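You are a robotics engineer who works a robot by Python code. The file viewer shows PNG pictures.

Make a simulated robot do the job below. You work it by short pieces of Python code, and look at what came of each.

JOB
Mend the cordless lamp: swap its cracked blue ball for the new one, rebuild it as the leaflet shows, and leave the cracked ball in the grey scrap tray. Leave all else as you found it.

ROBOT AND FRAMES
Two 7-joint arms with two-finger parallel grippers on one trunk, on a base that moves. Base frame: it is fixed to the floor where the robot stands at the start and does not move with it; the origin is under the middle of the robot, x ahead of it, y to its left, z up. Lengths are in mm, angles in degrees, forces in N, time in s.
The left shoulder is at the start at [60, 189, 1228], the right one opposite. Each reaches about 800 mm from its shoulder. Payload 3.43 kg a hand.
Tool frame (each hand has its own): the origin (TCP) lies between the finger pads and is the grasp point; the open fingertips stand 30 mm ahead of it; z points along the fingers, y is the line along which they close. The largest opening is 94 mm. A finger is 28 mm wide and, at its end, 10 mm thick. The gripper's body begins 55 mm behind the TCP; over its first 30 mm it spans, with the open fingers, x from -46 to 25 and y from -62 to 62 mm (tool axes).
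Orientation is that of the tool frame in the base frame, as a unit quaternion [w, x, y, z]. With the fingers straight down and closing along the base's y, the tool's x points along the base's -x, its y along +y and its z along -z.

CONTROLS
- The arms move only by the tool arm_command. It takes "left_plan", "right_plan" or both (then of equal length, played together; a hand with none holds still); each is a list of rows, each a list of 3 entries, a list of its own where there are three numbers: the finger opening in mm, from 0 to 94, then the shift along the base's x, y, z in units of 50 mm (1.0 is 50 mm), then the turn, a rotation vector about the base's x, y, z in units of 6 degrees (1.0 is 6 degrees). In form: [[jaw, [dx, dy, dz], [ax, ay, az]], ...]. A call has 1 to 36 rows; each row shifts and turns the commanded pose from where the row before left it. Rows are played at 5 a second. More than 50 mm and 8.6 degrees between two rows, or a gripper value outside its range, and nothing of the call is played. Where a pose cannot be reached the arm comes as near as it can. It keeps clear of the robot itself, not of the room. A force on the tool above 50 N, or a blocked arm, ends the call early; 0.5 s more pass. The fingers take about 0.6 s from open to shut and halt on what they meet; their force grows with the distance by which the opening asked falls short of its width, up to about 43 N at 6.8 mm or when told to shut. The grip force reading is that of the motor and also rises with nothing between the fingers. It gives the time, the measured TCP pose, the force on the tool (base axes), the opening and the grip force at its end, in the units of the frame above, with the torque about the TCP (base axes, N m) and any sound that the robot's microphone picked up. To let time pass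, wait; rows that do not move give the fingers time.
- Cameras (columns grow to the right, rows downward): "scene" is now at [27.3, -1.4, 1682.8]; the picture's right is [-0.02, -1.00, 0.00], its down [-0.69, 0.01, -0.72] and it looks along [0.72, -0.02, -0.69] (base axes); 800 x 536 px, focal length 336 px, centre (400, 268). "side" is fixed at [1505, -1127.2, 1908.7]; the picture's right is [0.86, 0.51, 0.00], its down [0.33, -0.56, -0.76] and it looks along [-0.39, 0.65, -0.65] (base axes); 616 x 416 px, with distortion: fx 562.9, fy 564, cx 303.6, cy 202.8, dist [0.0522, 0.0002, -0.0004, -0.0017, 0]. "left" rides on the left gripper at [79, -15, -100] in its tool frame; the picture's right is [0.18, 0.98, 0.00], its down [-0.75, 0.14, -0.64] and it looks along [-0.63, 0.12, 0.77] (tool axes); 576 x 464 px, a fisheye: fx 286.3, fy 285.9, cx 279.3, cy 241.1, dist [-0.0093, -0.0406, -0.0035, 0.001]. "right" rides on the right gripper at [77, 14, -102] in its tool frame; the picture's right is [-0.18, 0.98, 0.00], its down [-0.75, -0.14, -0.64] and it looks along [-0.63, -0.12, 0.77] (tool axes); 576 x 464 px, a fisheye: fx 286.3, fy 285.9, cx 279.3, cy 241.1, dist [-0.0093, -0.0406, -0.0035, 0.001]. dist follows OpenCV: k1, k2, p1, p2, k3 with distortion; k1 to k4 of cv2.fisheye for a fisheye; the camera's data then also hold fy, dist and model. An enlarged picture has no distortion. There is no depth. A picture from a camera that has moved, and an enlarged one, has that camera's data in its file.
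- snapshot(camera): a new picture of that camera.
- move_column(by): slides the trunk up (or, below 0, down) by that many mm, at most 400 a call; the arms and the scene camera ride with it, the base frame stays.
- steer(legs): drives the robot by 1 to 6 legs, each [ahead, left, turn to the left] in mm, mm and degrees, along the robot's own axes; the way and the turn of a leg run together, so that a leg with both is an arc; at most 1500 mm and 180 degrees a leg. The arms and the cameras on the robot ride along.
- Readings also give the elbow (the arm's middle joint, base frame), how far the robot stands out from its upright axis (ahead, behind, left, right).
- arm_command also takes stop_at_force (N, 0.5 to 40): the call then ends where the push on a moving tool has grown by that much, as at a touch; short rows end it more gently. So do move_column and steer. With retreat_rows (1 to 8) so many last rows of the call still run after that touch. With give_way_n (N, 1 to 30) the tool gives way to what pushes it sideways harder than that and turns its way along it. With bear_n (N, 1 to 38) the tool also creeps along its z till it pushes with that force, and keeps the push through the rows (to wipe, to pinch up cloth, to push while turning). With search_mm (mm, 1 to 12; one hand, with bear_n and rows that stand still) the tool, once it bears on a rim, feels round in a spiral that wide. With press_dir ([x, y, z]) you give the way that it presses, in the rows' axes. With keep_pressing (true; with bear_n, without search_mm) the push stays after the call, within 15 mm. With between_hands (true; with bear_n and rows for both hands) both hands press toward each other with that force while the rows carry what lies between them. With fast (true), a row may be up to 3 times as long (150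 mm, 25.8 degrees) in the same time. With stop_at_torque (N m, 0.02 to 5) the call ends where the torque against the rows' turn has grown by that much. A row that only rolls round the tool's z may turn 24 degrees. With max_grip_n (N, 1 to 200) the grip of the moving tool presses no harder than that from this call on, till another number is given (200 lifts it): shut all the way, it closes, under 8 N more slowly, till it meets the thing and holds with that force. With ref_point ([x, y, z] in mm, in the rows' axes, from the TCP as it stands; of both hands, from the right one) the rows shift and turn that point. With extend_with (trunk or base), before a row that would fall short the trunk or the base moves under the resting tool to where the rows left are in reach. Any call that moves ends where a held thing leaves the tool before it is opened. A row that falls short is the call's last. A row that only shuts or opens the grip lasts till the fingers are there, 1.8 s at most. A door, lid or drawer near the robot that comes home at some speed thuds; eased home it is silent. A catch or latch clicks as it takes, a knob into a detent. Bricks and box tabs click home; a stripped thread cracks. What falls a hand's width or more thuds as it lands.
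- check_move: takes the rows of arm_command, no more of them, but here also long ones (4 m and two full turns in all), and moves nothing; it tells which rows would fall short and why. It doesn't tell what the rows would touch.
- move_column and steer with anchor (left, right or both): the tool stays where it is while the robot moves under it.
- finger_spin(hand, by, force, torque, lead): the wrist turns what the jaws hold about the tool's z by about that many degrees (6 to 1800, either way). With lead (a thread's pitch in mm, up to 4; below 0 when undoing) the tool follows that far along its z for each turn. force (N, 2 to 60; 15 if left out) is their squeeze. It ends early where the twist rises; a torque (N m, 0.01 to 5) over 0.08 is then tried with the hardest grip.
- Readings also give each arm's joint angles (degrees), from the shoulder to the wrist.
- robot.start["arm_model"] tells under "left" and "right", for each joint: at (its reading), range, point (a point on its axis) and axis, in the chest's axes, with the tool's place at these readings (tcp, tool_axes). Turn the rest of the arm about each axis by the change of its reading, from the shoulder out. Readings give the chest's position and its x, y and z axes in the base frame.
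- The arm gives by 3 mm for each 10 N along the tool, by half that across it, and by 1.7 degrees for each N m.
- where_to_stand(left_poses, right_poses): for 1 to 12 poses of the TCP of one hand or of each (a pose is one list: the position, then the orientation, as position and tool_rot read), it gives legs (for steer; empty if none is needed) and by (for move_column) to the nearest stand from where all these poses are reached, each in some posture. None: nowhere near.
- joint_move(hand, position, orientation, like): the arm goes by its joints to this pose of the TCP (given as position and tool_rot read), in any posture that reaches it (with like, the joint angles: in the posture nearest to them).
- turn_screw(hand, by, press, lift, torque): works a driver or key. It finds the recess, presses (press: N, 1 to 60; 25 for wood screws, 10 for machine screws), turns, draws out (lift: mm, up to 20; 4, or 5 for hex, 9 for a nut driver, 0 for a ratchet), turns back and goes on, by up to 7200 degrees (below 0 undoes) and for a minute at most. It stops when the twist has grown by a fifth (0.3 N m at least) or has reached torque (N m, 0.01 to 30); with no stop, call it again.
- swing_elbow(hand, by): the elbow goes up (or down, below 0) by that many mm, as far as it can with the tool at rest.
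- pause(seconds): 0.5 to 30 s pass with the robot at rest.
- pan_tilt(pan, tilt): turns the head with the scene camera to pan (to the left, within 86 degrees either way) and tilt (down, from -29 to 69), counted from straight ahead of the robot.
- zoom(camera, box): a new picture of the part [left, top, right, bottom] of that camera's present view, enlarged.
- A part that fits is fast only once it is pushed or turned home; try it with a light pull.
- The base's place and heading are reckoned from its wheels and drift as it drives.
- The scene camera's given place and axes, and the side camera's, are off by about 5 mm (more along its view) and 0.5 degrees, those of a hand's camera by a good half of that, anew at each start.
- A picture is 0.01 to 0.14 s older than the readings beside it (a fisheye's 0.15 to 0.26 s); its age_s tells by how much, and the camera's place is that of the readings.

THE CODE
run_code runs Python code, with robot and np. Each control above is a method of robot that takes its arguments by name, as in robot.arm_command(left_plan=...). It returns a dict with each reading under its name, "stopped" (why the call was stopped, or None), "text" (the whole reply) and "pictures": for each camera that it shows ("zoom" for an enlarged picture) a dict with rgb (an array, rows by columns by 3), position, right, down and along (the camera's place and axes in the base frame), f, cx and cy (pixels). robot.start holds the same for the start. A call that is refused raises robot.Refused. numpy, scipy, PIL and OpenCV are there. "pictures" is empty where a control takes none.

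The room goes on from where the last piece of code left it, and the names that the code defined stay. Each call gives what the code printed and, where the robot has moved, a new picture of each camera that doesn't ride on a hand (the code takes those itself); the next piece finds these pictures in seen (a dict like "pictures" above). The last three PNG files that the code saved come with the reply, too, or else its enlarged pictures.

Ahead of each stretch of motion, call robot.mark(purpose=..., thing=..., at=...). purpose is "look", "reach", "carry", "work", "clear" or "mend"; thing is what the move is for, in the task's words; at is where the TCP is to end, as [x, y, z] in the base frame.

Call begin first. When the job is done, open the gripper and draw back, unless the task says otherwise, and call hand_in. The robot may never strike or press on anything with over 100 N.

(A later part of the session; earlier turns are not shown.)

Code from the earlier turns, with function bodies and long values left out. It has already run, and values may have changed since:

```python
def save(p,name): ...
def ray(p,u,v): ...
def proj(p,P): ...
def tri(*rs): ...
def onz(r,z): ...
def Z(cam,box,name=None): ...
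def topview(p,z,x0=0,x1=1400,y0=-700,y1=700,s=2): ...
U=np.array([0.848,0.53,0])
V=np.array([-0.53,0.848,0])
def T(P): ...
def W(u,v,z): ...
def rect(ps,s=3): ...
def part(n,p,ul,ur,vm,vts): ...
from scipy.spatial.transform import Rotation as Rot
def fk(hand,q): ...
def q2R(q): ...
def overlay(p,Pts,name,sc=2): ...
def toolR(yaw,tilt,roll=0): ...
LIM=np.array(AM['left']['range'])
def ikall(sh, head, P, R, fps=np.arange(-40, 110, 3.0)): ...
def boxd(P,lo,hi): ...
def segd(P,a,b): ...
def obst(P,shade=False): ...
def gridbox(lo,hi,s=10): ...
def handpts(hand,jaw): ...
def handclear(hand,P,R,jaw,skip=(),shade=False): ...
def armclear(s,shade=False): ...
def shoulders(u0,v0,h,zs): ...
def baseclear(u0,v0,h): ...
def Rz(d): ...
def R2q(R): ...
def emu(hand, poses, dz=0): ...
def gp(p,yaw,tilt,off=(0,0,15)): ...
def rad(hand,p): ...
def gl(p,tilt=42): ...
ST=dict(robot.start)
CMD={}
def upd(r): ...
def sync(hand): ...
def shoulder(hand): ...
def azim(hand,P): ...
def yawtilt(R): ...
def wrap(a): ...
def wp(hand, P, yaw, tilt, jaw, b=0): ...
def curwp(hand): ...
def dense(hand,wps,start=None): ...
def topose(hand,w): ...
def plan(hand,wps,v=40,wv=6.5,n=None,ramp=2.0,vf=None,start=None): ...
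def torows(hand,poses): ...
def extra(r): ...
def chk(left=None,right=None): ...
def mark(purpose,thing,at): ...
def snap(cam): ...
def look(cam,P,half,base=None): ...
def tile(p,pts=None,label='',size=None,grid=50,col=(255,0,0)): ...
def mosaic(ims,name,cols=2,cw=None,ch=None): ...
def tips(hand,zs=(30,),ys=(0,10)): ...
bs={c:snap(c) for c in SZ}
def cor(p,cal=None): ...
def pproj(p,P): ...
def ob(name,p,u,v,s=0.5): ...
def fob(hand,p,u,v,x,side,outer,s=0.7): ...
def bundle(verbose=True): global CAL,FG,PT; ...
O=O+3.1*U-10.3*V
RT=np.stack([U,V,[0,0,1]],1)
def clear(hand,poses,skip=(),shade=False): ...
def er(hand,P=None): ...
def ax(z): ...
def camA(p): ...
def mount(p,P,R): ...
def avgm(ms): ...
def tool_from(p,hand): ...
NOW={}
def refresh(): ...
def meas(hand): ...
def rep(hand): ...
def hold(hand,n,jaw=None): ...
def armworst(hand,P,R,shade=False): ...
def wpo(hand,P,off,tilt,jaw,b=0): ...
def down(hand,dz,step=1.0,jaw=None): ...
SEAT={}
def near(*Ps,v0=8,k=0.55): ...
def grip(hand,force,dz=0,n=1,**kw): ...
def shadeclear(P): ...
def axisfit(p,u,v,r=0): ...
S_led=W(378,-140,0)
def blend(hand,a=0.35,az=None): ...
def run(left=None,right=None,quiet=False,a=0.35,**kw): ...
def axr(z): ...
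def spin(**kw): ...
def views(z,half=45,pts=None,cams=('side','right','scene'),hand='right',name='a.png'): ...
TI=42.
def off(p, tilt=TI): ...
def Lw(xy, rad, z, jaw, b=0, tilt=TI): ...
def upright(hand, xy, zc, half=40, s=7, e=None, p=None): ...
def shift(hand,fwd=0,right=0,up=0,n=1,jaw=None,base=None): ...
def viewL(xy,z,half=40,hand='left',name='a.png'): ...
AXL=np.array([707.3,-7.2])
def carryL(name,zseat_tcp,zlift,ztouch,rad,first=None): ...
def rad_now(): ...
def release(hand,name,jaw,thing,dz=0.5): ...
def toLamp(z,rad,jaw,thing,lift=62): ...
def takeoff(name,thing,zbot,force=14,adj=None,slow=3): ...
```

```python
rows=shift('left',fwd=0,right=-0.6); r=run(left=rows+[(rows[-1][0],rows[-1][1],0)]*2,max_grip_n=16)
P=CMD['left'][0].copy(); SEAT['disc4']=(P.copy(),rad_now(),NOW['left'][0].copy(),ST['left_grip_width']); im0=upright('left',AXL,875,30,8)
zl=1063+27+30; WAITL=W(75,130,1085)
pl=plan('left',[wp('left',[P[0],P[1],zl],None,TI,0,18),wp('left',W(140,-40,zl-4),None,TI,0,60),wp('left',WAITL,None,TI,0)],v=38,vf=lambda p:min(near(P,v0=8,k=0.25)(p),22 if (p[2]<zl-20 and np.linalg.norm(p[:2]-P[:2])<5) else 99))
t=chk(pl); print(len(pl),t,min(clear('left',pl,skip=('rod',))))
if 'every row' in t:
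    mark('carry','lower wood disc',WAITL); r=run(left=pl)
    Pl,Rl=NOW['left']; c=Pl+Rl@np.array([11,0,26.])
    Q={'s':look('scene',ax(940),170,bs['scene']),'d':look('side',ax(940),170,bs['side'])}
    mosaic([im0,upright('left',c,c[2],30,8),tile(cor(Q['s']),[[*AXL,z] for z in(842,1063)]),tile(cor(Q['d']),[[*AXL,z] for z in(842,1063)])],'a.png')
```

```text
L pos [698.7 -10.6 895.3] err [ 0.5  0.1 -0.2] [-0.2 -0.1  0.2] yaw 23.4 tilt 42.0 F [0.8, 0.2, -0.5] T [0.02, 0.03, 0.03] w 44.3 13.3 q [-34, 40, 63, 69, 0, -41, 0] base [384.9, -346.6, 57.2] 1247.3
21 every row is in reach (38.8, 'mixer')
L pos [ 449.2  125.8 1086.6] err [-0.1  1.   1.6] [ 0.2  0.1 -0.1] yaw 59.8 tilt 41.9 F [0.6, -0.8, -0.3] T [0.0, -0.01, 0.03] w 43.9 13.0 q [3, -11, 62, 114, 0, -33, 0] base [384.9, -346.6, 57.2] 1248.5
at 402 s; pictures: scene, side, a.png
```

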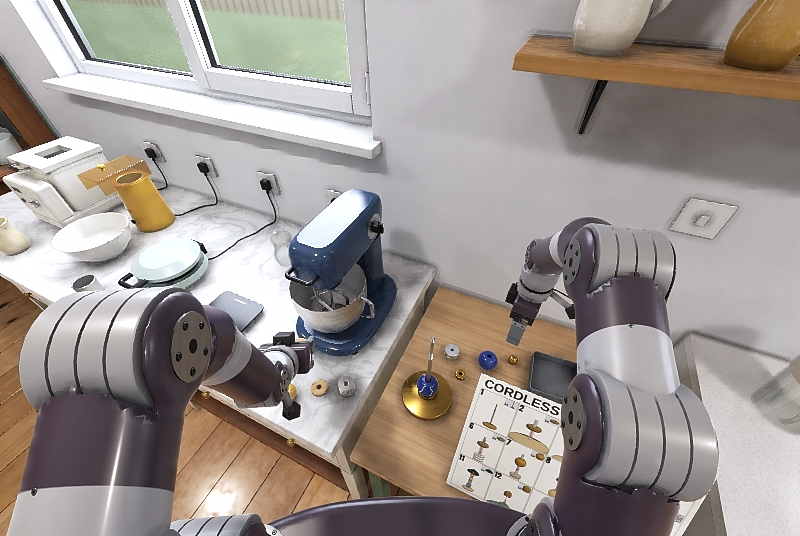

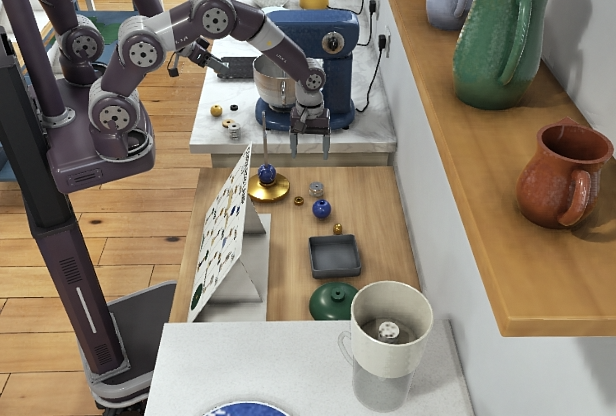

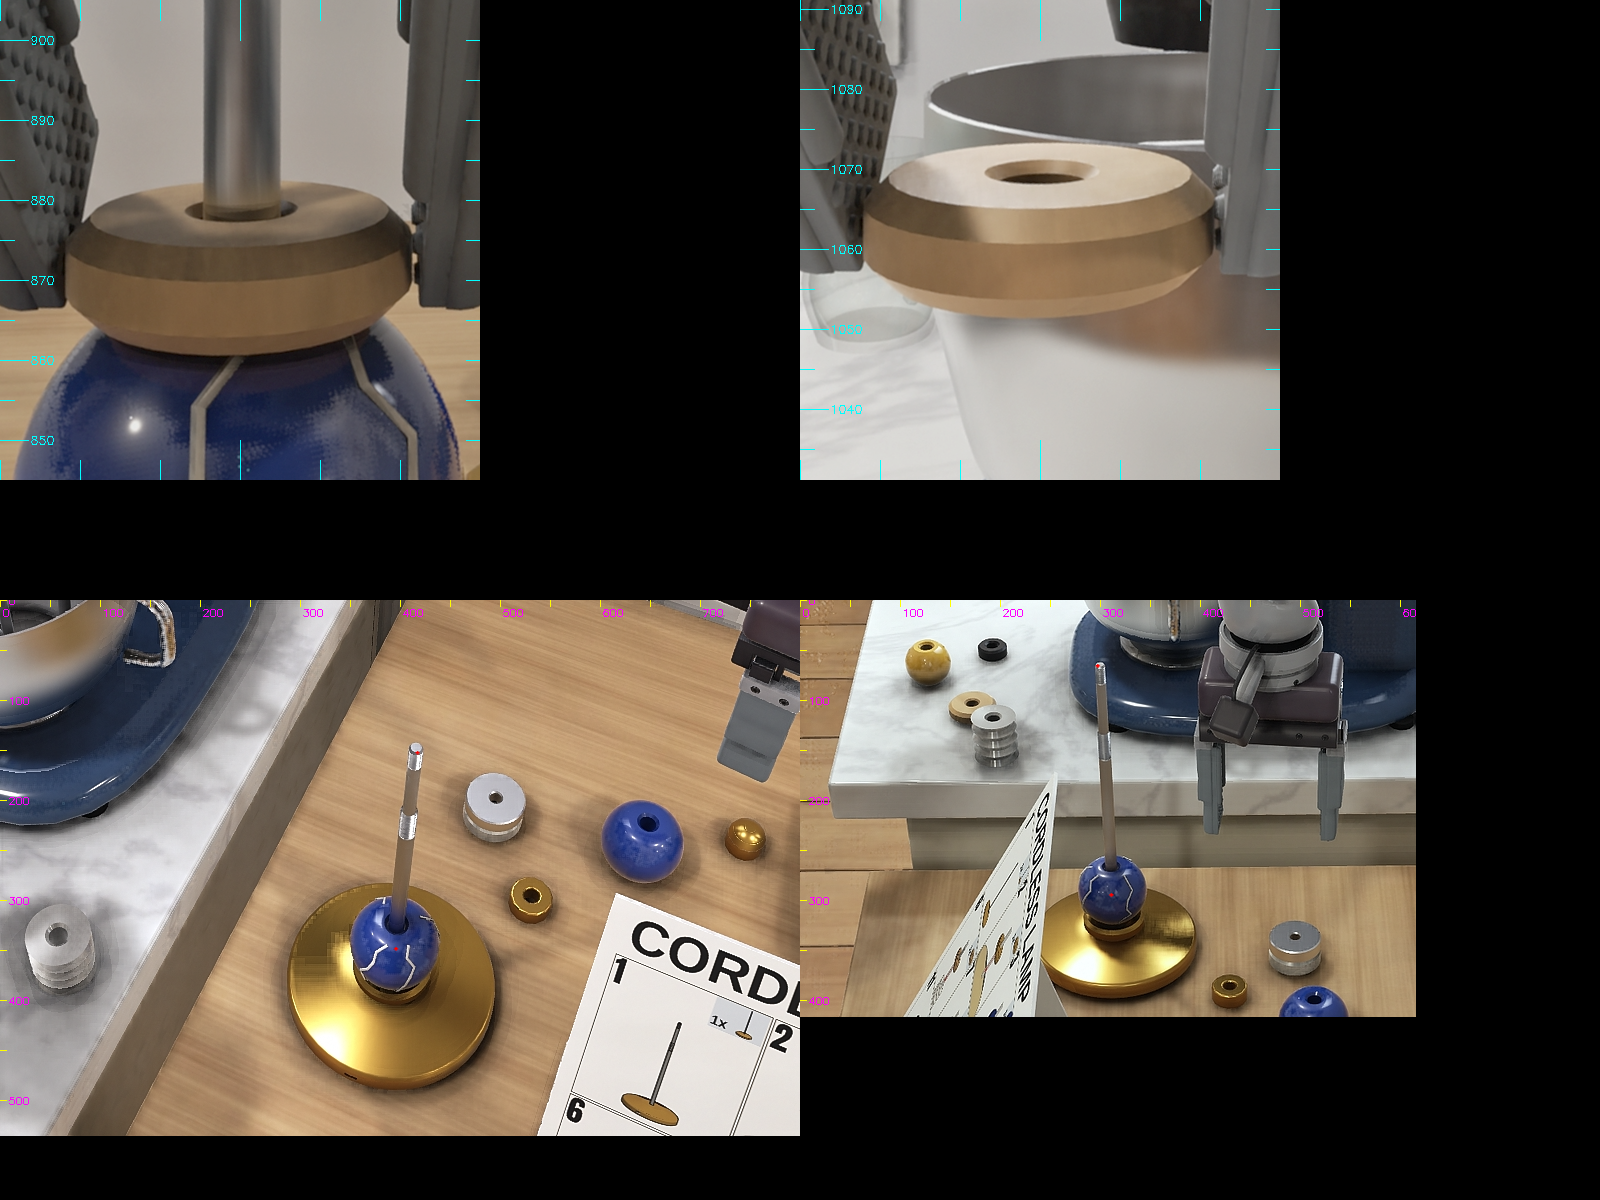

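```python
def chestT(): return np.array(ST['chest position']),np.array(ST['chest axes']).T
def simik(hand,q0,poses,Wt=None):
    c,Rc=chestT(); q=np.array(q0,float); out=[]; Wt=np.ones(7) if Wt is None else np.array(Wt,float)
    p0,R0_,_,_=fk(hand,q); u_,_,v_=np.linalg.svd(R0_); prev=(c+Rc@p0,Rc@(u_@v_))
    for P,R,j in poses:
        rv=Rot.from_matrix(R@prev[1].T).as_rotvec()
        for t in(0.34,0.67,1,1):
            Pt=Rc.T@(prev[0]+(P-prev[0])*t-c); Rt=Rc.T@Rot.from_rotvec(rv*t).as_matrix()@prev[1]
            for it in range(2):
                p,Rr,pts,axs=fk(hand,q); e=np.r_[(Pt-p)/300,Rot.from_matrix(Rt@Rr.T).as_rotvec()]
                J=np.vstack([np.cross(axs,p-pts).T/300,axs.T]); m=np.minimum(q-LIM[:,0],LIM[:,1]-q); w=Wt*np.clip(m/12,0.03,1)
                dq=w*(J.T@np.linalg.solve((J*w)@J.T+1e-4*np.eye(6),e)); q=np.clip(q+np.degrees(dq),LIM[:,0],LIM[:,1])
        prev=(P,R); out.append(q.copy())
    return np.array(out)
def armcl(hand,q):
    c,Rc=chestT(); p,R,pts,axs=fk(hand,q); f=lambda x:RT.T@(c+Rc@x-O)+[0,0,4]; d=lambda x:RT.T@(Rc@x)
    F=(pts[5]-pts[4]); F/=np.linalg.norm(F)
    return armclear(dict(w=f(pts[5]),F=d(F),E=f(pts[3]),n=d(axs[3]),mid=f(pts[2])))
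# validation on the puck move
ps_=plan('right',[wpo('right',[706,-5,1135],85,90,0,22),wpo('right',W(335,-140,1120),85,90,0,60),wpo('right',S_led+[0,0,980],85,90,0,70),wpo('right',S_led+[0,0,829],85,90,0)],start=wpo('right',[705,-5.8,1044],85,90,0))
print(simik('right',[-15,35,15,96,0,34,-85],ps_)[-1].round(),'obs [-2, 90, 4, 42, 0, 44, -85]')
ps_=plan('left',[wp('left',[698.7,-10.6,1120],None,TI,0,18),wp('left',W(140,-40,1116),None,TI,0,60),wp('left',WAITL,None,TI,0)],start=wp('left',[698.7,-10.6,895],None,TI,0))
print(simik('left',[-34,40,63,69,0,-41,0],ps_)[-1].round(),'obs [3, -11, 62, 114, 0, -33, 0]')
# positions
ps=cor(Q['s']); pd=cor(Q['d']); NBs=look('side',W(387,-246,810),45,bs['side']); NBc=look('scene',W(387,-246,810),45,bs['scene'])
mosaic([tile(cor(NBc),[PT['nb']]),tile(cor(NBs),[PT['nb']])],'a.png')
```

```text
[ -2.  91.   3.  42.  -0.  45. -85.] obs [-2, 90, 4, 42, 0, 44, -85]
[  2. -11.  63. 112.  -0. -33.   0.] obs [3, -11, 62, 114, 0, -33, 0]
at 402 s; pictures: a.png
```

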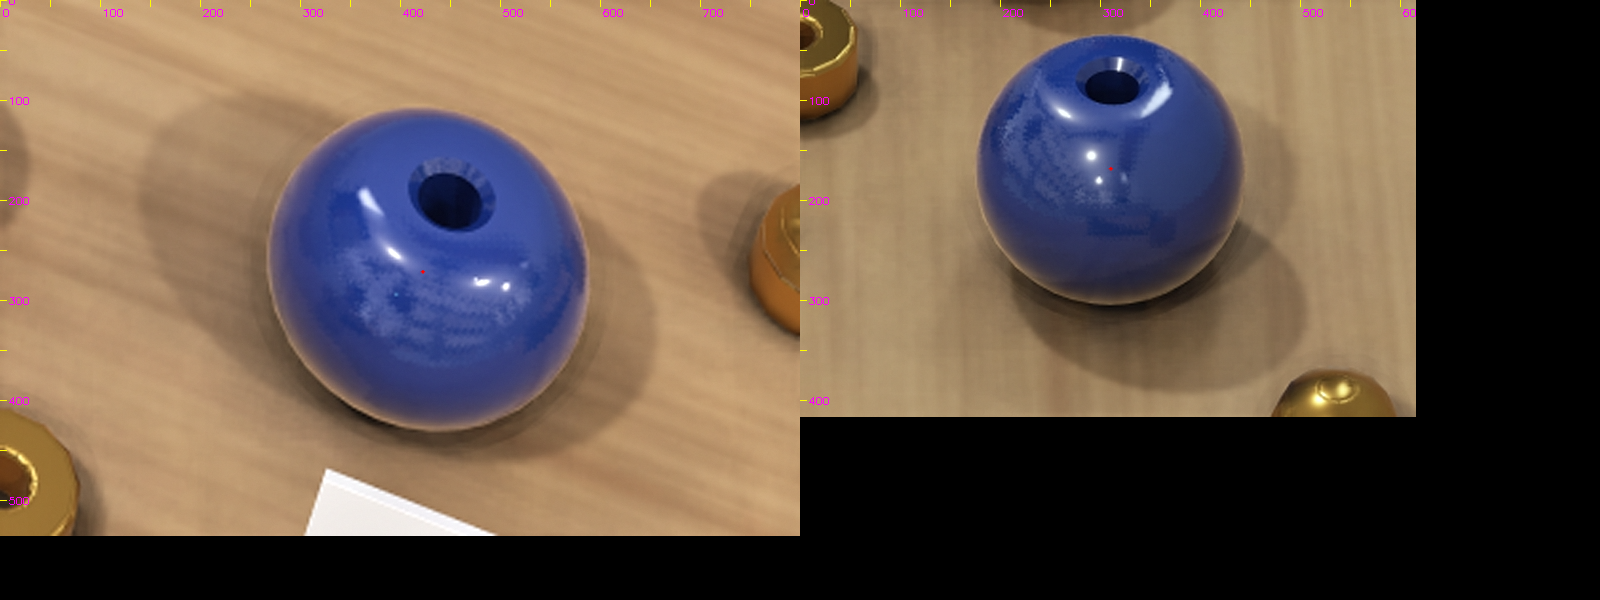

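```python
def Rw(C3,tyaw,tilt,jaw,b=0,gp_=(4,22)):
    # C3: where the ball's centre is to be; tyaw: heading in the table frame
    R=toolR(tyaw+32,tilt); return wp('right',np.array(C3,float)-R@np.array([gp_[0],0,gp_[1]]),tyaw+32,tilt,jaw,b)
AXB=np.array([707.3,-6.6]); 
def axb(z): return np.array([*AXB,z])
NBW=np.array([913.3,-29.3,807.5]); print(T(NBW))
def report(poses,q0,skip=(),step=2):
    qs=simik('right',q0,poses)
    for i in list(range(0,len(poses)-1,step))+[len(poses)-1]:
        print(i,T(poses[i][0]).round().tolist(),qs[i].round().astype(int).tolist(),clear('right',[poses[i]],skip)[0],armcl('right',qs[i]))
    return qs[-1]
TY=18; eT=U*np.cos(np.radians(TY))+V*np.sin(np.radians(TY))
w1=[wpo('right',W(275,-255,1150),0,84,76,40),wpo('right',W(190,-185,1140),0,52,76,40),Rw(axb(1000)-eT*70,TY+3,44,76,60),Rw(axb(850)-eT*55,TY,44,76,40),Rw(axb(841),TY,44,76)]
p1=plan('right',w1,v=38,vf=near(w1[-1][:3],k=0.45)); q1=report(p1,ST['right_joint angles'])
TRY=W(405,-420,816)
w2=[Rw(axb(1120),TY,44,0,18),Rw(W(300,-200,1125),35,44,0,50),Rw(W(400,-400,1060),48,47,0,80),Rw(TRY+[0,0,80],48,50,0,40),Rw(TRY,48,50,0)]
p2=plan('right',w2,start=w1[-1],v=38); print(); q2=report(p2,q1)
w3=[Rw(TRY+[0,0,75],50,50,76,40),Rw(W(372,-280,885),57,44,76,40),Rw(NBW,57,44,76)]
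p3=plan('right',w3,start=w2[-1],v=30); print(); q3=report(p3,q2,step=1)
w4=[Rw(NBW+[0,0,220],57,44,0,100),Rw(W(300,-185,1125),38,44,0,50),Rw(axb(1125),TY,44,0,20),Rw(axb(1095),TY,44,0)]
p4=plan('right',w4,start=w3[-1],v=38); print(); q4=report(p4,q3)
```

```text
[ 386.8 -246.6  807.5]
0 [348.0, -288.0, 1063.0] [13, 32, 26, 78, 0, 44, -67] (97.1, 'leaflet') (222.0, 'leaflet')
2 [334.0, -282.0, 1080.0] [12, 27, 27, 82, 1, 43, -56] (83.0, 'leaflet') (228.2, 'leaflet')
4 [318.0, -275.0, 1098.0] [11, 22, 27, 86, 2, 43, -43] (73.8, 'leaflet') (235.6, 'leaflet')
6 [303.0, -268.0, 1116.0] [10, 18, 28, 90, 2, 42, -29] (72.4, 'leaflet') (244.6, 'leaflet')
8 [286.0, -259.0, 1134.0] [8, 12, 28, 95, 2, 40, -14] (78.4, 'leaflet') (253.9, 'leaflet')
10 [251.0, -235.0, 1147.0] [2, 0, 32, 106, 0, 27, 0] (82.5, 'leaflet') (251.9, 'leaflet')
12 [221.0, -210.0, 1144.0] [-4, -9, 38, 116, 0, 9, 0] (66.6, 'rod') (239.7, 'leaflet')
14 [186.0, -181.0, 1122.0] [-13, -18, 51, 121, -163, 12, 168] (51.6, 'leaflet') (220.4, 'leaflet')
16 [160.0, -158.0, 1058.0] [-27, -11, 67, 112, -145, 33, 170] (34.4, 'leaflet') (183.3, 'leaflet')
18 [150.0, -144.0, 987.0] [-35, -7, 89, 90, -134, 40, 172] (40.5, 'leaflet') (159.6, 'leaflet')
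20 [155.0, -141.0, 914.0] [-36, 11, 95, 68, -135, 43, 172] (28.4, 'leaflet') (125.2, 'leaflet')
22 [184.0, -131.0, 865.0] [-31, 27, 95, 51, -137, 42, 172] (27.3, 'leaflet') (84.7, 'leaflet')
24 [209.0, -123.0, 860.0] [-28, 31, 95, 45, -138, 39, 171] (22.7, 'rod') (66.9, 'leaflet')
25 [212.0, -122.0, 859.0] [-27, 32, 94, 44, -138, 38, 171] (19.4, 'rod') (65.2, 'leaflet')

0 [212.0, -122.0, 874.0] [-27, 27, 94, 48, -138, 38, 170] (19.4, 'rod') (71.1, 'leaflet')
2 [212.0, -122.0, 946.0] [-27, 7, 94, 64, -134, 35, 165] (19.4, 'rod') (101.1, 'leaflet')
4 [212.0, -122.0, 1021.0] [-27, -11, 91, 77, -123, 29, 153] (9.4, 'rod') (138.7, 'leaflet')
6 [212.0, -122.0, 1096.0] [-27, -17, 75, 92, -112, 26, 140] (0.6, 'rod') (189.3, 'rod')
8 [238.0, -151.0, 1140.0] [-16, -18, 62, 103, -131, 17, 145] (48.8, 'rod') (208.7, 'leaflet')
10 [286.0, -209.0, 1139.0] [5, -17, 63, 100, -42, -14, 32] (90.3, 'leaflet') (191.3, 'leaflet')
12 [322.0, -272.0, 1122.0] [21, -5, 56, 98, -71, -25, 44] (68.8, 'leaflet') (174.7, 'leaflet')
14 [355.0, -336.0, 1102.0] [34, 9, 48, 92, -89, -32, 48] (61.8, 'leaflet') (163.2, 'leaflet')
16 [384.0, -394.0, 1065.0] [42, 24, 42, 82, -101, -38, 49] (62.3, 'leaflet') (145.5, 'leaflet')
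18 [395.0, -419.0, 996.0] [44, 37, 42, 72, -102, -39, 45] (69.3, 'leaflet') (102.1, 'leaflet')
20 [397.0, -427.0, 922.0] [45, 50, 43, 62, -99, -37, 40] (57.8, 'leaflet') (67.6, 'leaflet')
22 [398.0, -428.0, 850.0] [45, 64, 41, 52, -97, -37, 38] (4.5, 'tray') (42.2, 'leaflet')
23 [398.0, -428.0, 835.0] [45, 68, 40, 49, -97, -37, 37] (-10.6, 'tray') (37.1, 'leaflet')

0 [398.0, -428.0, 847.0] [45, 65, 40, 51, -98, -37, 38] (1.0, 'tray') (41.3, 'leaflet')
1 [398.0, -428.0, 873.0] [45, 60, 41, 55, -99, -37, 39] (27.0, 'tray') (51.7, 'leaflet')
2 [396.0, -419.0, 900.0] [44, 54, 42, 59, -99, -38, 39] (53.6, 'tray') (60.7, 'leaflet')
3 [389.0, -393.0, 908.0] [42, 51, 46, 61, -96, -38, 36] (49.8, 'leaflet') (58.6, 'leaflet')
4 [383.0, -365.0, 907.0] [39, 49, 49, 61, -91, -38, 32] (42.9, 'leaflet') (51.9, 'leaflet')
5 [376.0, -337.0, 906.0] [36, 47, 52, 61, -86, -39, 29] (36.6, 'leaflet') (45.6, 'leaflet')
6 [370.0, -309.0, 901.0] [32, 47, 54, 60, -82, -39, 26] (31.6, 'leaflet') (39.8, 'leaflet')
7 [369.0, -286.0, 885.0] [29, 51, 55, 57, -79, -40, 24] (33.7, 'leaflet') (34.3, 'leaflet')
8 [373.0, -272.0, 860.0] [27, 57, 53, 52, -77, -39, 24] (46.7, 'table') (31.1, 'leaflet')
9 [378.0, -262.0, 836.0] [26, 63, 51, 48, -76, -39, 25] (23.2, 'table') (27.0, 'leaflet')
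10 [380.0, -258.0, 826.0] [25, 66, 50, 46, -75, -38, 25] (12.7, 'table') (25.0, 'leaflet')

0 [380.0, -258.0, 840.0] [25, 62, 51, 48, -75, -38, 25] (27.1, 'table') (29.7, 'leaflet')
2 [380.0, -258.0, 908.0] [25, 47, 54, 59, -78, -38, 28] (42.2, 'leaflet') (50.6, 'leaflet')
4 [378.0, -256.0, 980.0] [25, 34, 53, 70, -82, -37, 34] (69.2, 'leaflet') (78.7, 'leaflet')
6 [363.0, -246.0, 1049.0] [22, 19, 53, 81, -80, -34, 39] (44.3, 'leaflet') (118.1, 'leaflet')
8 [326.0, -219.0, 1104.0] [15, 1, 57, 92, -68, -26, 40] (49.6, 'leaflet') (154.8, 'leaflet')
10 [278.0, -182.0, 1139.0] [0, -18, 65, 97, -32, -12, 25] (81.7, 'rod') (191.8, 'leaflet')
12 [229.0, -138.0, 1143.0] [-20, -15, 58, 105, 57, -20, -39] (46.5, 'rod') (218.0, 'leaflet')
14 [212.0, -122.0, 1113.0] [-27, -11, 61, 102, 64, -27, -36] (15.5, 'rod') (202.4, 'rod')
at 402 s; pictures: none, as the robot has not moved
```

```python
_ob=obst
def cyl(P,c,r,z1): return np.linalg.norm(np.maximum(np.stack([np.linalg.norm(P[:,:2]-np.array(c),axis=1)-r,P[:,2]-z1],1),0),axis=1)
EXTRA={'capnut':((431,-316),14,812),'puck':((378,-140),22,814),'nut':((321,-187),15,802),'shadeP':((406,-592),72,828)}
def obst(P,shade=False):
    d=_ob(P,shade)
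    d['tray']=np.min([boxd(P,lo,hi) for lo,hi in(([343,-499,786],[347,-362,818]),([471,-499,786],[475,-362,818]),([343,-499,786],[475,-495,818]),([343,-366,786],[475,-362,818]))],0)
    for k,v in EXTRA.items(): d[k]=cyl(P,*v)
    return d
def paths(TB=42,NY=61,TY=18):
    eT=U*np.cos(np.radians(TY))+V*np.sin(np.radians(TY))
    w1=[wpo('right',W(262,-232,1135),28,90,76,50),wpo('right',W(150,-140,1120),0,86,76,45),wpo('right',W(140,-115,985),0,60,76,40),Rw(axb(858)-eT*52,TY,TB,76,40),Rw(axb(841),TY,TB,76)]
    w2=[Rw(axb(1118),TY,TB,0,18),Rw(W(300,-185,1100),33,TB,0,50),Rw(W(400,-390,1075),50,TB+3,0,80),Rw(TRY+[0,0,80],52,50,0,40),Rw(TRY,52,50,0)]
    w3=[Rw(TRY+[0,0,70],54,50,76,40),Rw(W(378,-275,880),NY,TB,76,40),Rw(NBW,NY,TB,76)]
    w4=[Rw(NBW+[0,0,285],NY,TB,0,90),Rw(W(295,-170,1108),36,TB,0,50),Rw(axb(1116),TY,TB,0,15),Rw(axb(1097),TY,TB,0)]
    return w1,w2,w3,w4
w1,w2,w3,w4=paths()
p1=plan('right',w1,v=38,vf=near(w1[-1][:3],k=0.45)); q1=report(p1,ST['right_joint angles'],step=3)
p2=plan('right',w2,start=w1[-1],v=38); print(); q2=report(p2,q1)
p3=plan('right',w3,start=w2[-1],v=30); print(); q3=report(p3,q2)
p4=plan('right',w4,start=w3[-1],v=38); print(); q4=report(p4,q3,step=1)
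print(chk(right=p1)); print(chk(right=p1+p2+p3+p4))
```

```text
0 [344.0, -285.0, 1066.0] [13, 31, 26, 79, 0, 44, -67] (93.2, 'leaflet') (221.9, 'leaflet')
3 [293.0, -252.0, 1109.0] [7, 20, 27, 88, 0, 45, -43] (53.5, 'leaflet') (237.7, 'leaflet')
6 [215.0, -193.0, 1129.0] [-6, 8, 30, 99, 1, 41, -17] (56.8, 'rod') (234.0, 'rod')
9 [148.0, -134.0, 1085.0] [-21, 4, 38, 108, 0, 20, 0] (41.9, 'rod') (201.3, 'rod')
12 [142.0, -119.0, 990.0] [-24, 10, 57, 106, 3, -22, -1] (27.8, 'rod') (133.1, 'leaflet')
15 [152.0, -128.0, 925.0] [-29, 24, 67, 94, 20, -45, 3] (33.8, 'leaflet') (112.3, 'leaflet')
18 [185.0, -130.0, 869.0] [-32, 42, 67, 77, 35, -53, 6] (27.2, 'leaflet') (83.8, 'leaflet')
21 [211.0, -122.0, 859.0] [-28, 47, 65, 73, 34, -51, 3] (22.2, 'lbase') (65.4, 'leaflet')

0 [211.0, -122.0, 874.0] [-28, 43, 65, 75, 34, -51, 3] (22.5, 'rod') (71.4, 'leaflet')
2 [211.0, -122.0, 945.0] [-28, 27, 64, 88, 36, -48, 0] (19.5, 'rod') (101.6, 'leaflet')
4 [211.0, -122.0, 1020.0] [-28, 13, 59, 101, 40, -42, -7] (9.2, 'rod') (137.8, 'leaflet')
6 [211.0, -122.0, 1094.0] [-28, 2, 49, 111, 49, -35, -18] (-0.2, 'rod') (188.3, 'rod')
8 [242.0, -150.0, 1129.0] [-16, -6, 50, 112, 32, -26, -17] (41.1, 'rod') (193.9, 'leaflet')
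10 [291.0, -204.0, 1117.0] [5, -6, 55, 105, -23, -23, 13] (63.6, 'leaflet') (164.3, 'leaflet')
12 [327.0, -269.0, 1109.0] [21, 6, 44, 106, -57, -30, 28] (50.6, 'leaflet') (156.2, 'leaflet')
14 [360.0, -336.0, 1101.0] [34, 19, 34, 101, -83, -35, 39] (60.4, 'leaflet') (158.6, 'leaflet')
16 [387.0, -394.0, 1065.0] [42, 33, 27, 91, -99, -40, 44] (68.0, 'leaflet') (145.8, 'leaflet')
18 [395.0, -416.0, 995.0] [45, 45, 28, 81, -101, -40, 40] (75.5, 'leaflet') (103.6, 'leaflet')
20 [398.0, -427.0, 921.0] [45, 58, 28, 72, -100, -39, 37] (63.8, 'leaflet') (74.4, 'leaflet')
22 [398.0, -429.0, 850.0] [45, 71, 26, 61, -99, -38, 35] (36.4, 'table') (51.4, 'leaflet')
23 [398.0, -429.0, 835.0] [45, 74, 25, 59, -99, -38, 34] (21.4, 'table') (46.5, 'leaflet')

0 [398.0, -429.0, 847.0] [45, 72, 26, 60, -99, -38, 35] (32.6, 'table') (50.5, 'leaflet')
2 [396.0, -417.0, 896.0] [45, 62, 27, 68, -100, -39, 35] (53.2, 'tray') (67.6, 'leaflet')
4 [386.0, -364.0, 902.0] [39, 58, 32, 70, -92, -41, 28] (51.8, 'leaflet') (60.5, 'leaflet')
6 [376.0, -309.0, 897.0] [33, 58, 36, 70, -83, -43, 22] (43.7, 'leaflet') (50.3, 'leaflet')
8 [376.0, -272.0, 859.0] [29, 65, 36, 63, -78, -43, 20] (26.6, 'capnut') (41.5, 'leaflet')
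10 [380.0, -259.0, 825.0] [27, 73, 34, 57, -77, -42, 20] (12.7, 'table') (35.8, 'leaflet')

0 [380.0, -259.0, 839.0] [27, 70, 35, 59, -76, -42, 20] (23.8, 'capnut') (39.4, 'leaflet')
1 [380.0, -259.0, 871.0] [27, 63, 37, 65, -77, -42, 21] (46.6, 'capnut') (47.5, 'leaflet')
2 [380.0, -259.0, 906.0] [27, 56, 37, 70, -78, -42, 22] (48.5, 'leaflet') (56.6, 'leaflet')
3 [380.0, -259.0, 942.0] [27, 50, 37, 75, -79, -42, 24] (54.0, 'leaflet') (66.4, 'leaflet')
4 [380.0, -259.0, 977.0] [27, 44, 36, 80, -82, -42, 27] (70.6, 'leaflet') (81.4, 'leaflet')
5 [380.0, -259.0, 1012.0] [27, 39, 34, 84, -85, -41, 31] (77.7, 'leaflet') (103.4, 'leaflet')
6 [379.0, -258.0, 1047.0] [26, 34, 33, 88, -88, -41, 36] (73.0, 'leaflet') (128.5, 'leaflet')
7 [372.0, -252.0, 1081.0] [25, 27, 32, 93, -87, -39, 39] (72.2, 'leaflet') (150.6, 'leaflet')
8 [354.0, -237.0, 1108.0] [22, 19, 34, 99, -80, -35, 39] (68.7, 'leaflet') (163.6, 'leaflet')
9 [332.0, -218.0, 1118.0] [16, 11, 39, 103, -65, -31, 33] (61.2, 'leaflet') (164.8, 'leaflet')
10 [308.0, -198.0, 1122.0] [9, 2, 47, 105, -46, -26, 26] (60.7, 'leaflet') (166.0, 'leaflet')
11 [284.0, -179.0, 1125.0] [1, -7, 55, 104, -23, -21, 14] (72.1, 'leaflet') (172.4, 'leaflet')
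12 [260.0, -160.0, 1128.0] [-9, -13, 60, 104, 10, -19, -6] (54.3, 'rod') (183.1, 'leaflet')
13 [235.0, -141.0, 1131.0] [-19, -10, 54, 109, 39, -24, -22] (37.8, 'rod') (199.7, 'leaflet')
14 [213.0, -124.0, 1128.0] [-27, -5, 49, 111, 56, -30, -28] (30.9, 'rod') (212.7, 'rod')
15 [211.0, -122.0, 1115.0] [-28, -3, 51, 110, 55, -32, -25] (17.4, 'rod') (203.2, 'rod')
every row is in reach
every row is in reach
at 402 s; pictures: scene, side
```

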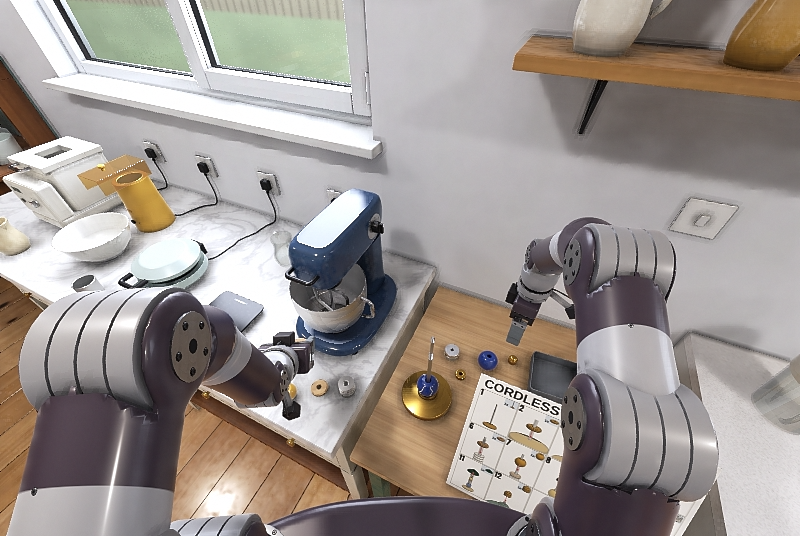

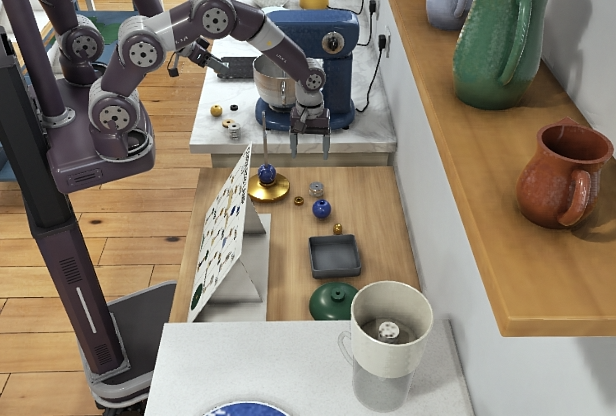

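```python
mark('reach','cracked blue ball',w1[-1][:3])
r=run(right=p1)
viewL(AXB,845,half=50,hand='right')
```

```text
R pos [696.7 -17.1 858.2] err [-1.9  0.  -0.5] [-0.4  0.2 -0.4] yaw 49.6 tilt 42.5 F [0.3, 0.2, 0.4] T [0.0, 0.03, -0.01] w 75.5 0.1 q [-28, 49, 60, 76, 34, -52, 4] base [384.9, -346.6, 57.2] 1248.6
at 408 s; pictures: scene, side, a.png
```

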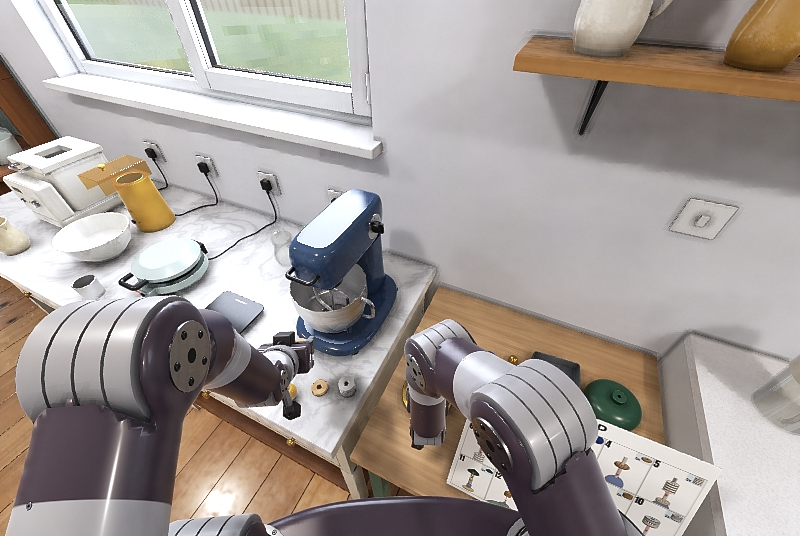

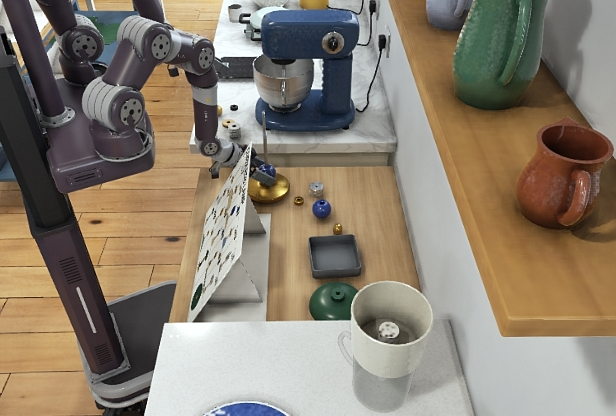

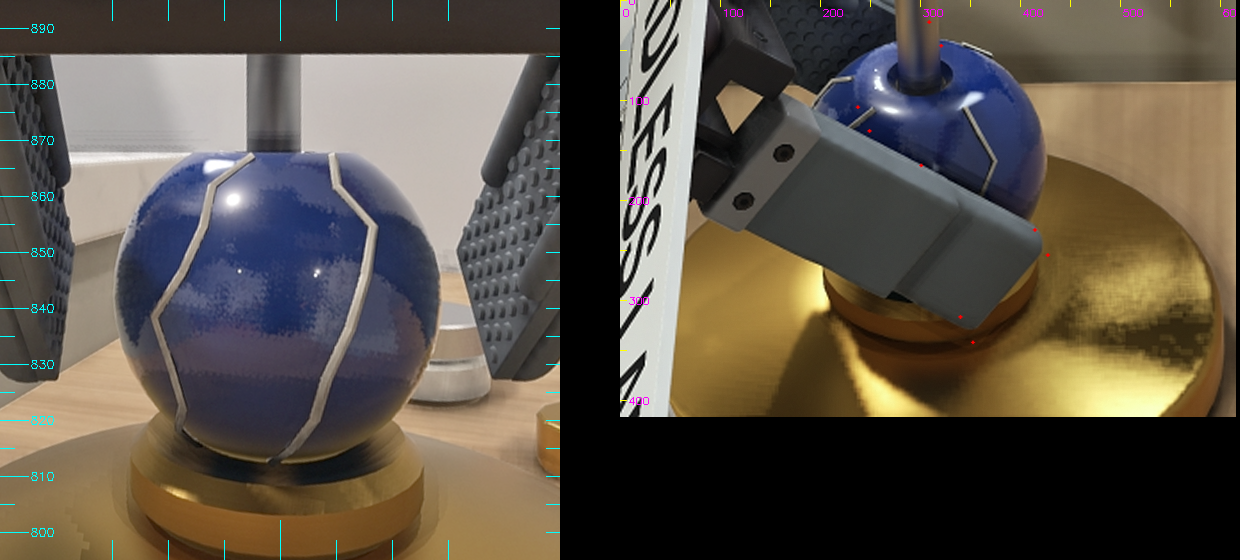

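```python
rows=shift('right',fwd=0.8,right=-0.4); r=run(right=rows+[(rows[-1][0],rows[-1][1],0)]*2,max_grip_n=17)
P=CMD['right'][0].copy(); SEAT['ball']=(P.copy(),CMD['right'][1].copy(),NOW['right'][0].copy(),ST['right_grip_width']); imB=upright('right',AXB,845,45,6); sdB=look('side',axb(845),50,bs['side'])
c0=curwp('right'); top=c0.copy(); top[2]=1137; top[5]=0; top[6]=18
w2b=[top]+w2[1:-1]+[Rw(TRY+[0,0,5],52,50,0)]
p2=plan('right',w2b,v=36,vf=lambda p:min(near(P,v0=8,k=0.25)(p),22 if (p[2]<1115 and np.linalg.norm(p[:2]-P[:2])<5) else 99,near(w2b[-1][:3],k=0.35)(p)))
t=chk(right=p2); print(len(p2),t)
if 'every row' in t and ST['right_grip_width']>50:
    mark('carry','cracked blue ball',w2[-1][:3]); r=run(right=p2)
    sd=look('side',TRY,90,bs['side'])
    mosaic([imB,upright('right',TRY,820,45,6),tile(cor(sd),tips('right'))],'a.png',cols=3,cw=600,ch=540)
```

```text
R pos [698.1 -16.  858.5] err [ 0.   0.2 -0. ] [-0.1 -0.  -0.4] yaw 49.5 tilt 42.2 F [0.3, 0.4, -0.4] T [0.0, 0.02, 0.0] w 56.5 17.0 q [-28, 49, 60, 76, 34, -52, 4] base [384.9, -346.6, 57.2] 1248.6
33 every row is in reach
R pos [1018.2 -177.6  840.2] err [-1.3  0.1 -0.2] [ 0.2  0.  -0.1] yaw 83.9 tilt 49.8 F [-0.7, 0.2, -1.1] T [0.0, 0.03, 0.01] w 56.5 17.4 q [46, 74, 22, 63, -98, -38, 33] base [384.9, -346.6, 57.2] 1248.3
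at 418 s; pictures: scene, side, a.png
```

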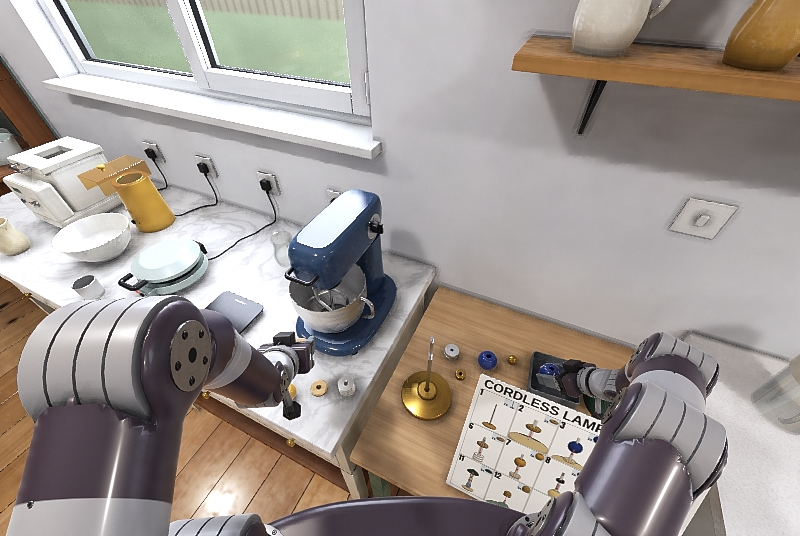

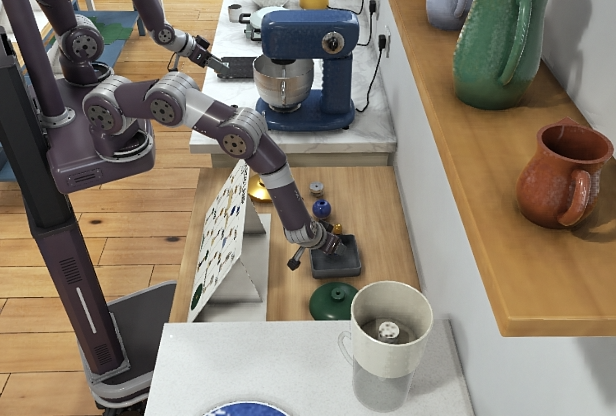

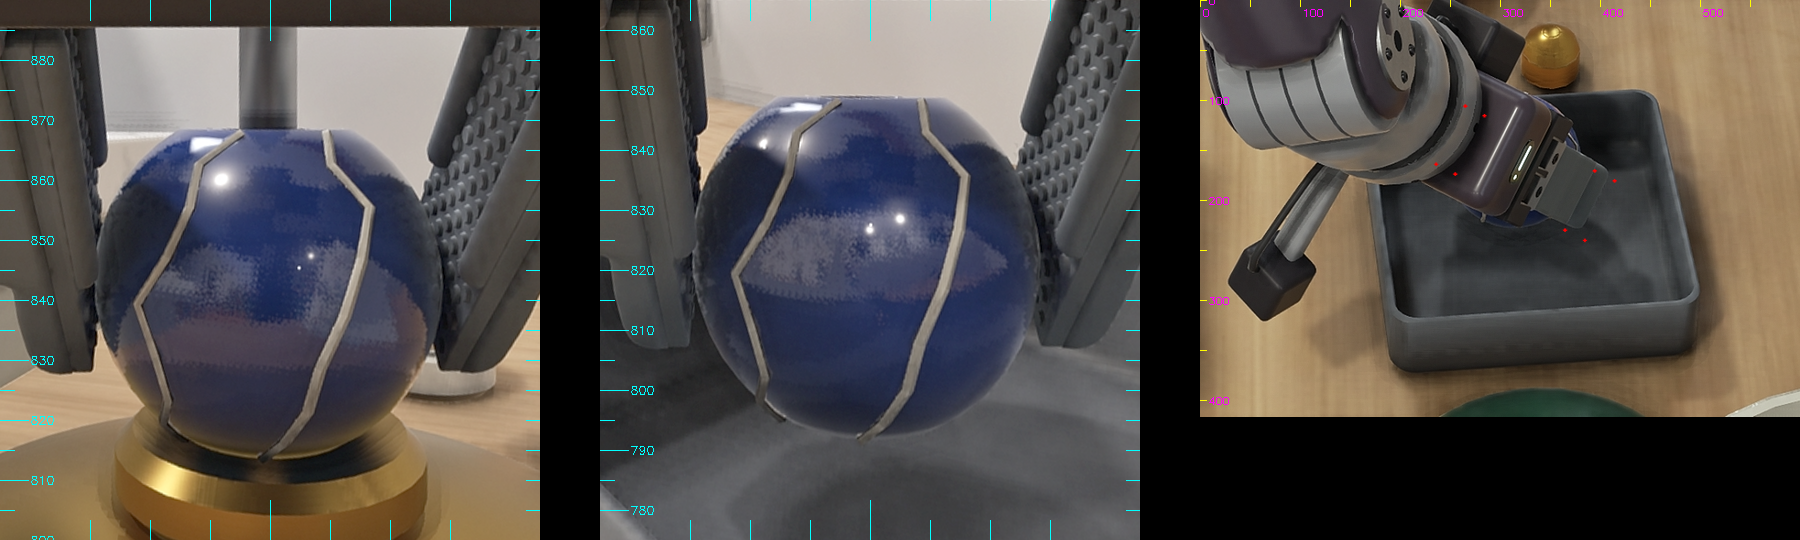

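```python
r=run(right=down('right',18,1.4),stop_at_force=3.5)
if r['stopped']:
    release('right','cracked',74,'cracked blue ball',dz=0.5)
    P=CMD['right'][0].copy(); NBW=np.array([913.3,-29.3,806.5])
    w3=[wp('right',P+[0,0,72],86,50,76,40),Rw(W(378,-275,880),61,42,76,40),Rw(NBW+[0,0,3],61,42,76)]
    p3=plan('right',w3,v=30,vf=near(P,w3[-1][:3],k=0.4)); report(p3,ST['right_joint angles'],step=3); t=chk(right=p3); print(t)
    if 'every row' in t:
        mark('reach','new blue ball',w3[-1][:3]); r=run(right=p3)
        viewL(NBW,812,half=50,hand='right'); Z('side',[190,100,400,300],'b.png')
```

```text
>> ['stopped in row 12 (right hand): the force on the tool changed by as much as was asked; the commanded pose now ']
R pos [1019.5 -179.   827. ] err [ 0.4 -1.3  4.6] [-0.   0.1 -0. ] yaw 83.9 tilt 49.9 F [0.5, 0.9, -1.4] T [-0.05, -0.03, 0.0] w 56.5 16.9 q [46, 77, 22, 61, -98, -38, 33] base [384.9, -346.6, 57.2] 1248.3
0 [398.0, -429.0, 830.0] [45, 77, 22, 61, -98, -38, 33] (8.5, 'tray') (45.3, 'leaflet')
3 [397.0, -426.0, 877.0] [45, 68, 23, 68, -100, -39, 34] (34.3, 'tray') (62.3, 'leaflet')
6 [383.0, -352.0, 898.0] [38, 60, 29, 74, -88, -41, 24] (49.3, 'leaflet') (57.5, 'leaflet')
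9 [375.0, -278.0, 872.0] [29, 64, 33, 69, -77, -43, 18] (35.1, 'capnut') (44.5, 'leaflet')
12 [380.0, -260.0, 830.0] [27, 74, 30, 62, -75, -43, 19] (16.7, 'capnut') (38.4, 'leaflet')
13 [380.0, -259.0, 827.0] [26, 74, 30, 61, -75, -43, 19] (14.7, 'table') (38.0, 'leaflet')
every row is in reach
R pos [913.2 -42.6 826.3] err [-0.8  0.4 -0.9] [-0.4 -0.1 -0.1] yaw 92.9 tilt 42.4 F [-0.3, -1.0, 0.0] T [0.01, 0.01, 0.0] w 76.2 0.1 q [26, 74, 30, 62, -75, -42, 19] base [384.9, -346.6, 57.2] 1248.3
at 426 s; pictures: scene, side, a.png, b.png
```

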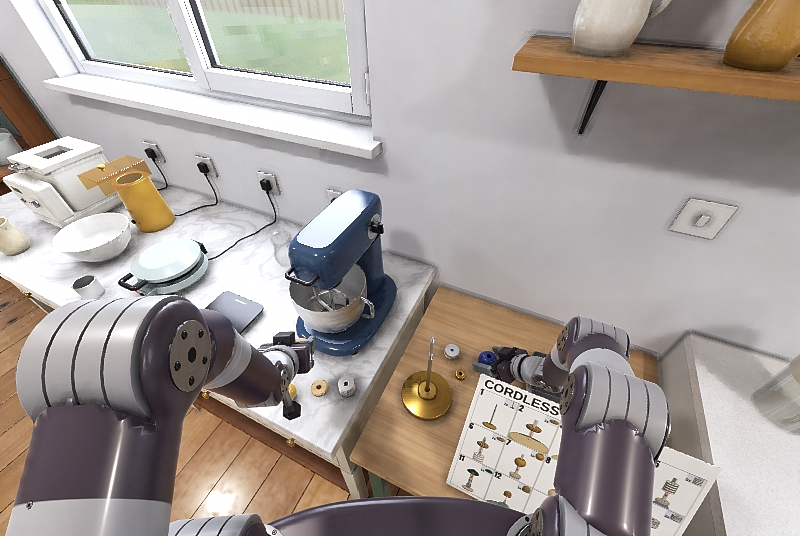

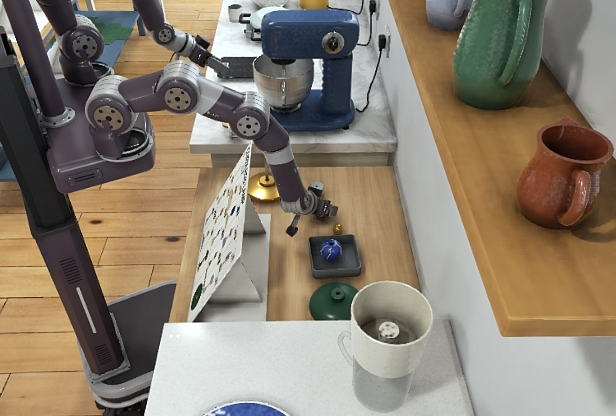

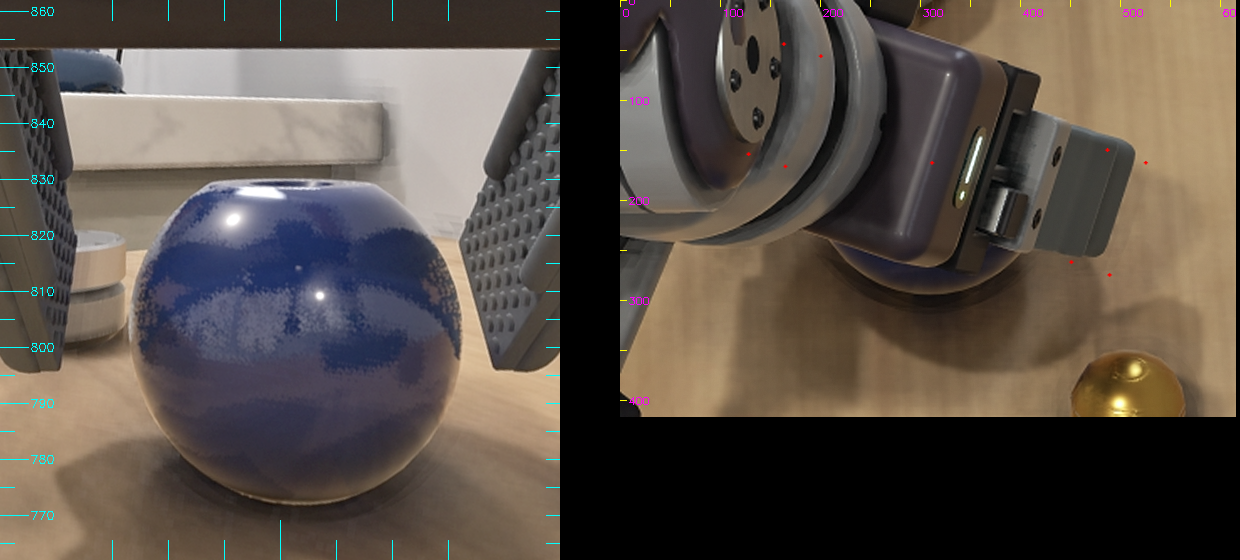

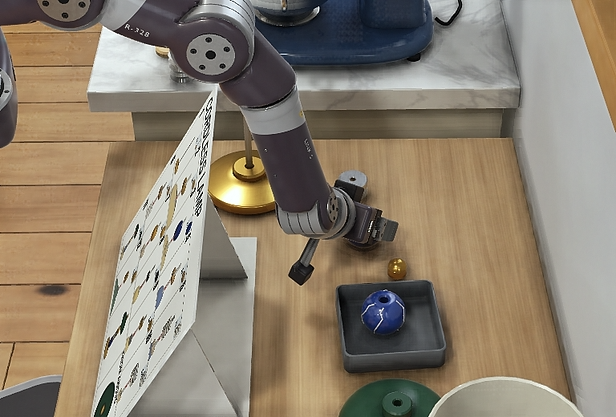

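```python
rows=shift('right',fwd=-2.3,right=2.9,up=-6.0,n=2); r=run(right=rows+[(rows[-1][0],rows[-1][1],0)]*2,max_grip_n=20)
def held(hand,g=(4,0,22)): P,R=NOW[hand]; return P+R@np.array(g,float)
def toolview(hand,g,half=45,s=6,p=None):
    c=held(hand,g); return upright(hand,c,c[2],half,s)
imN=toolview('right',(4,0,22))
mosaic([imB,imN],'a.png',cw=550,ch=540); print(held('right'),SEAT['ball'][2]+SEAT['ball'][1]@np.array([4,0,22.]))
```

```text
R pos [918.9 -46.1 821.3] err [ 2.1 -1.1  0.4] [ 0.2  0.1 -0.1] yaw 92.9 tilt 42.0 F [0.5, -1.4, -0.6] T [0.01, -0.03, 0.0] w 56.6 21.1 q [27, 76, 29, 60, -76, -43, 19] base [384.9, -346.6, 57.2] 1248.3
[918.16639625 -32.41820889 803.63272701] [706.92952134  -5.60171207 840.77699156]
at 429 s; pictures: scene, side, a.png
```

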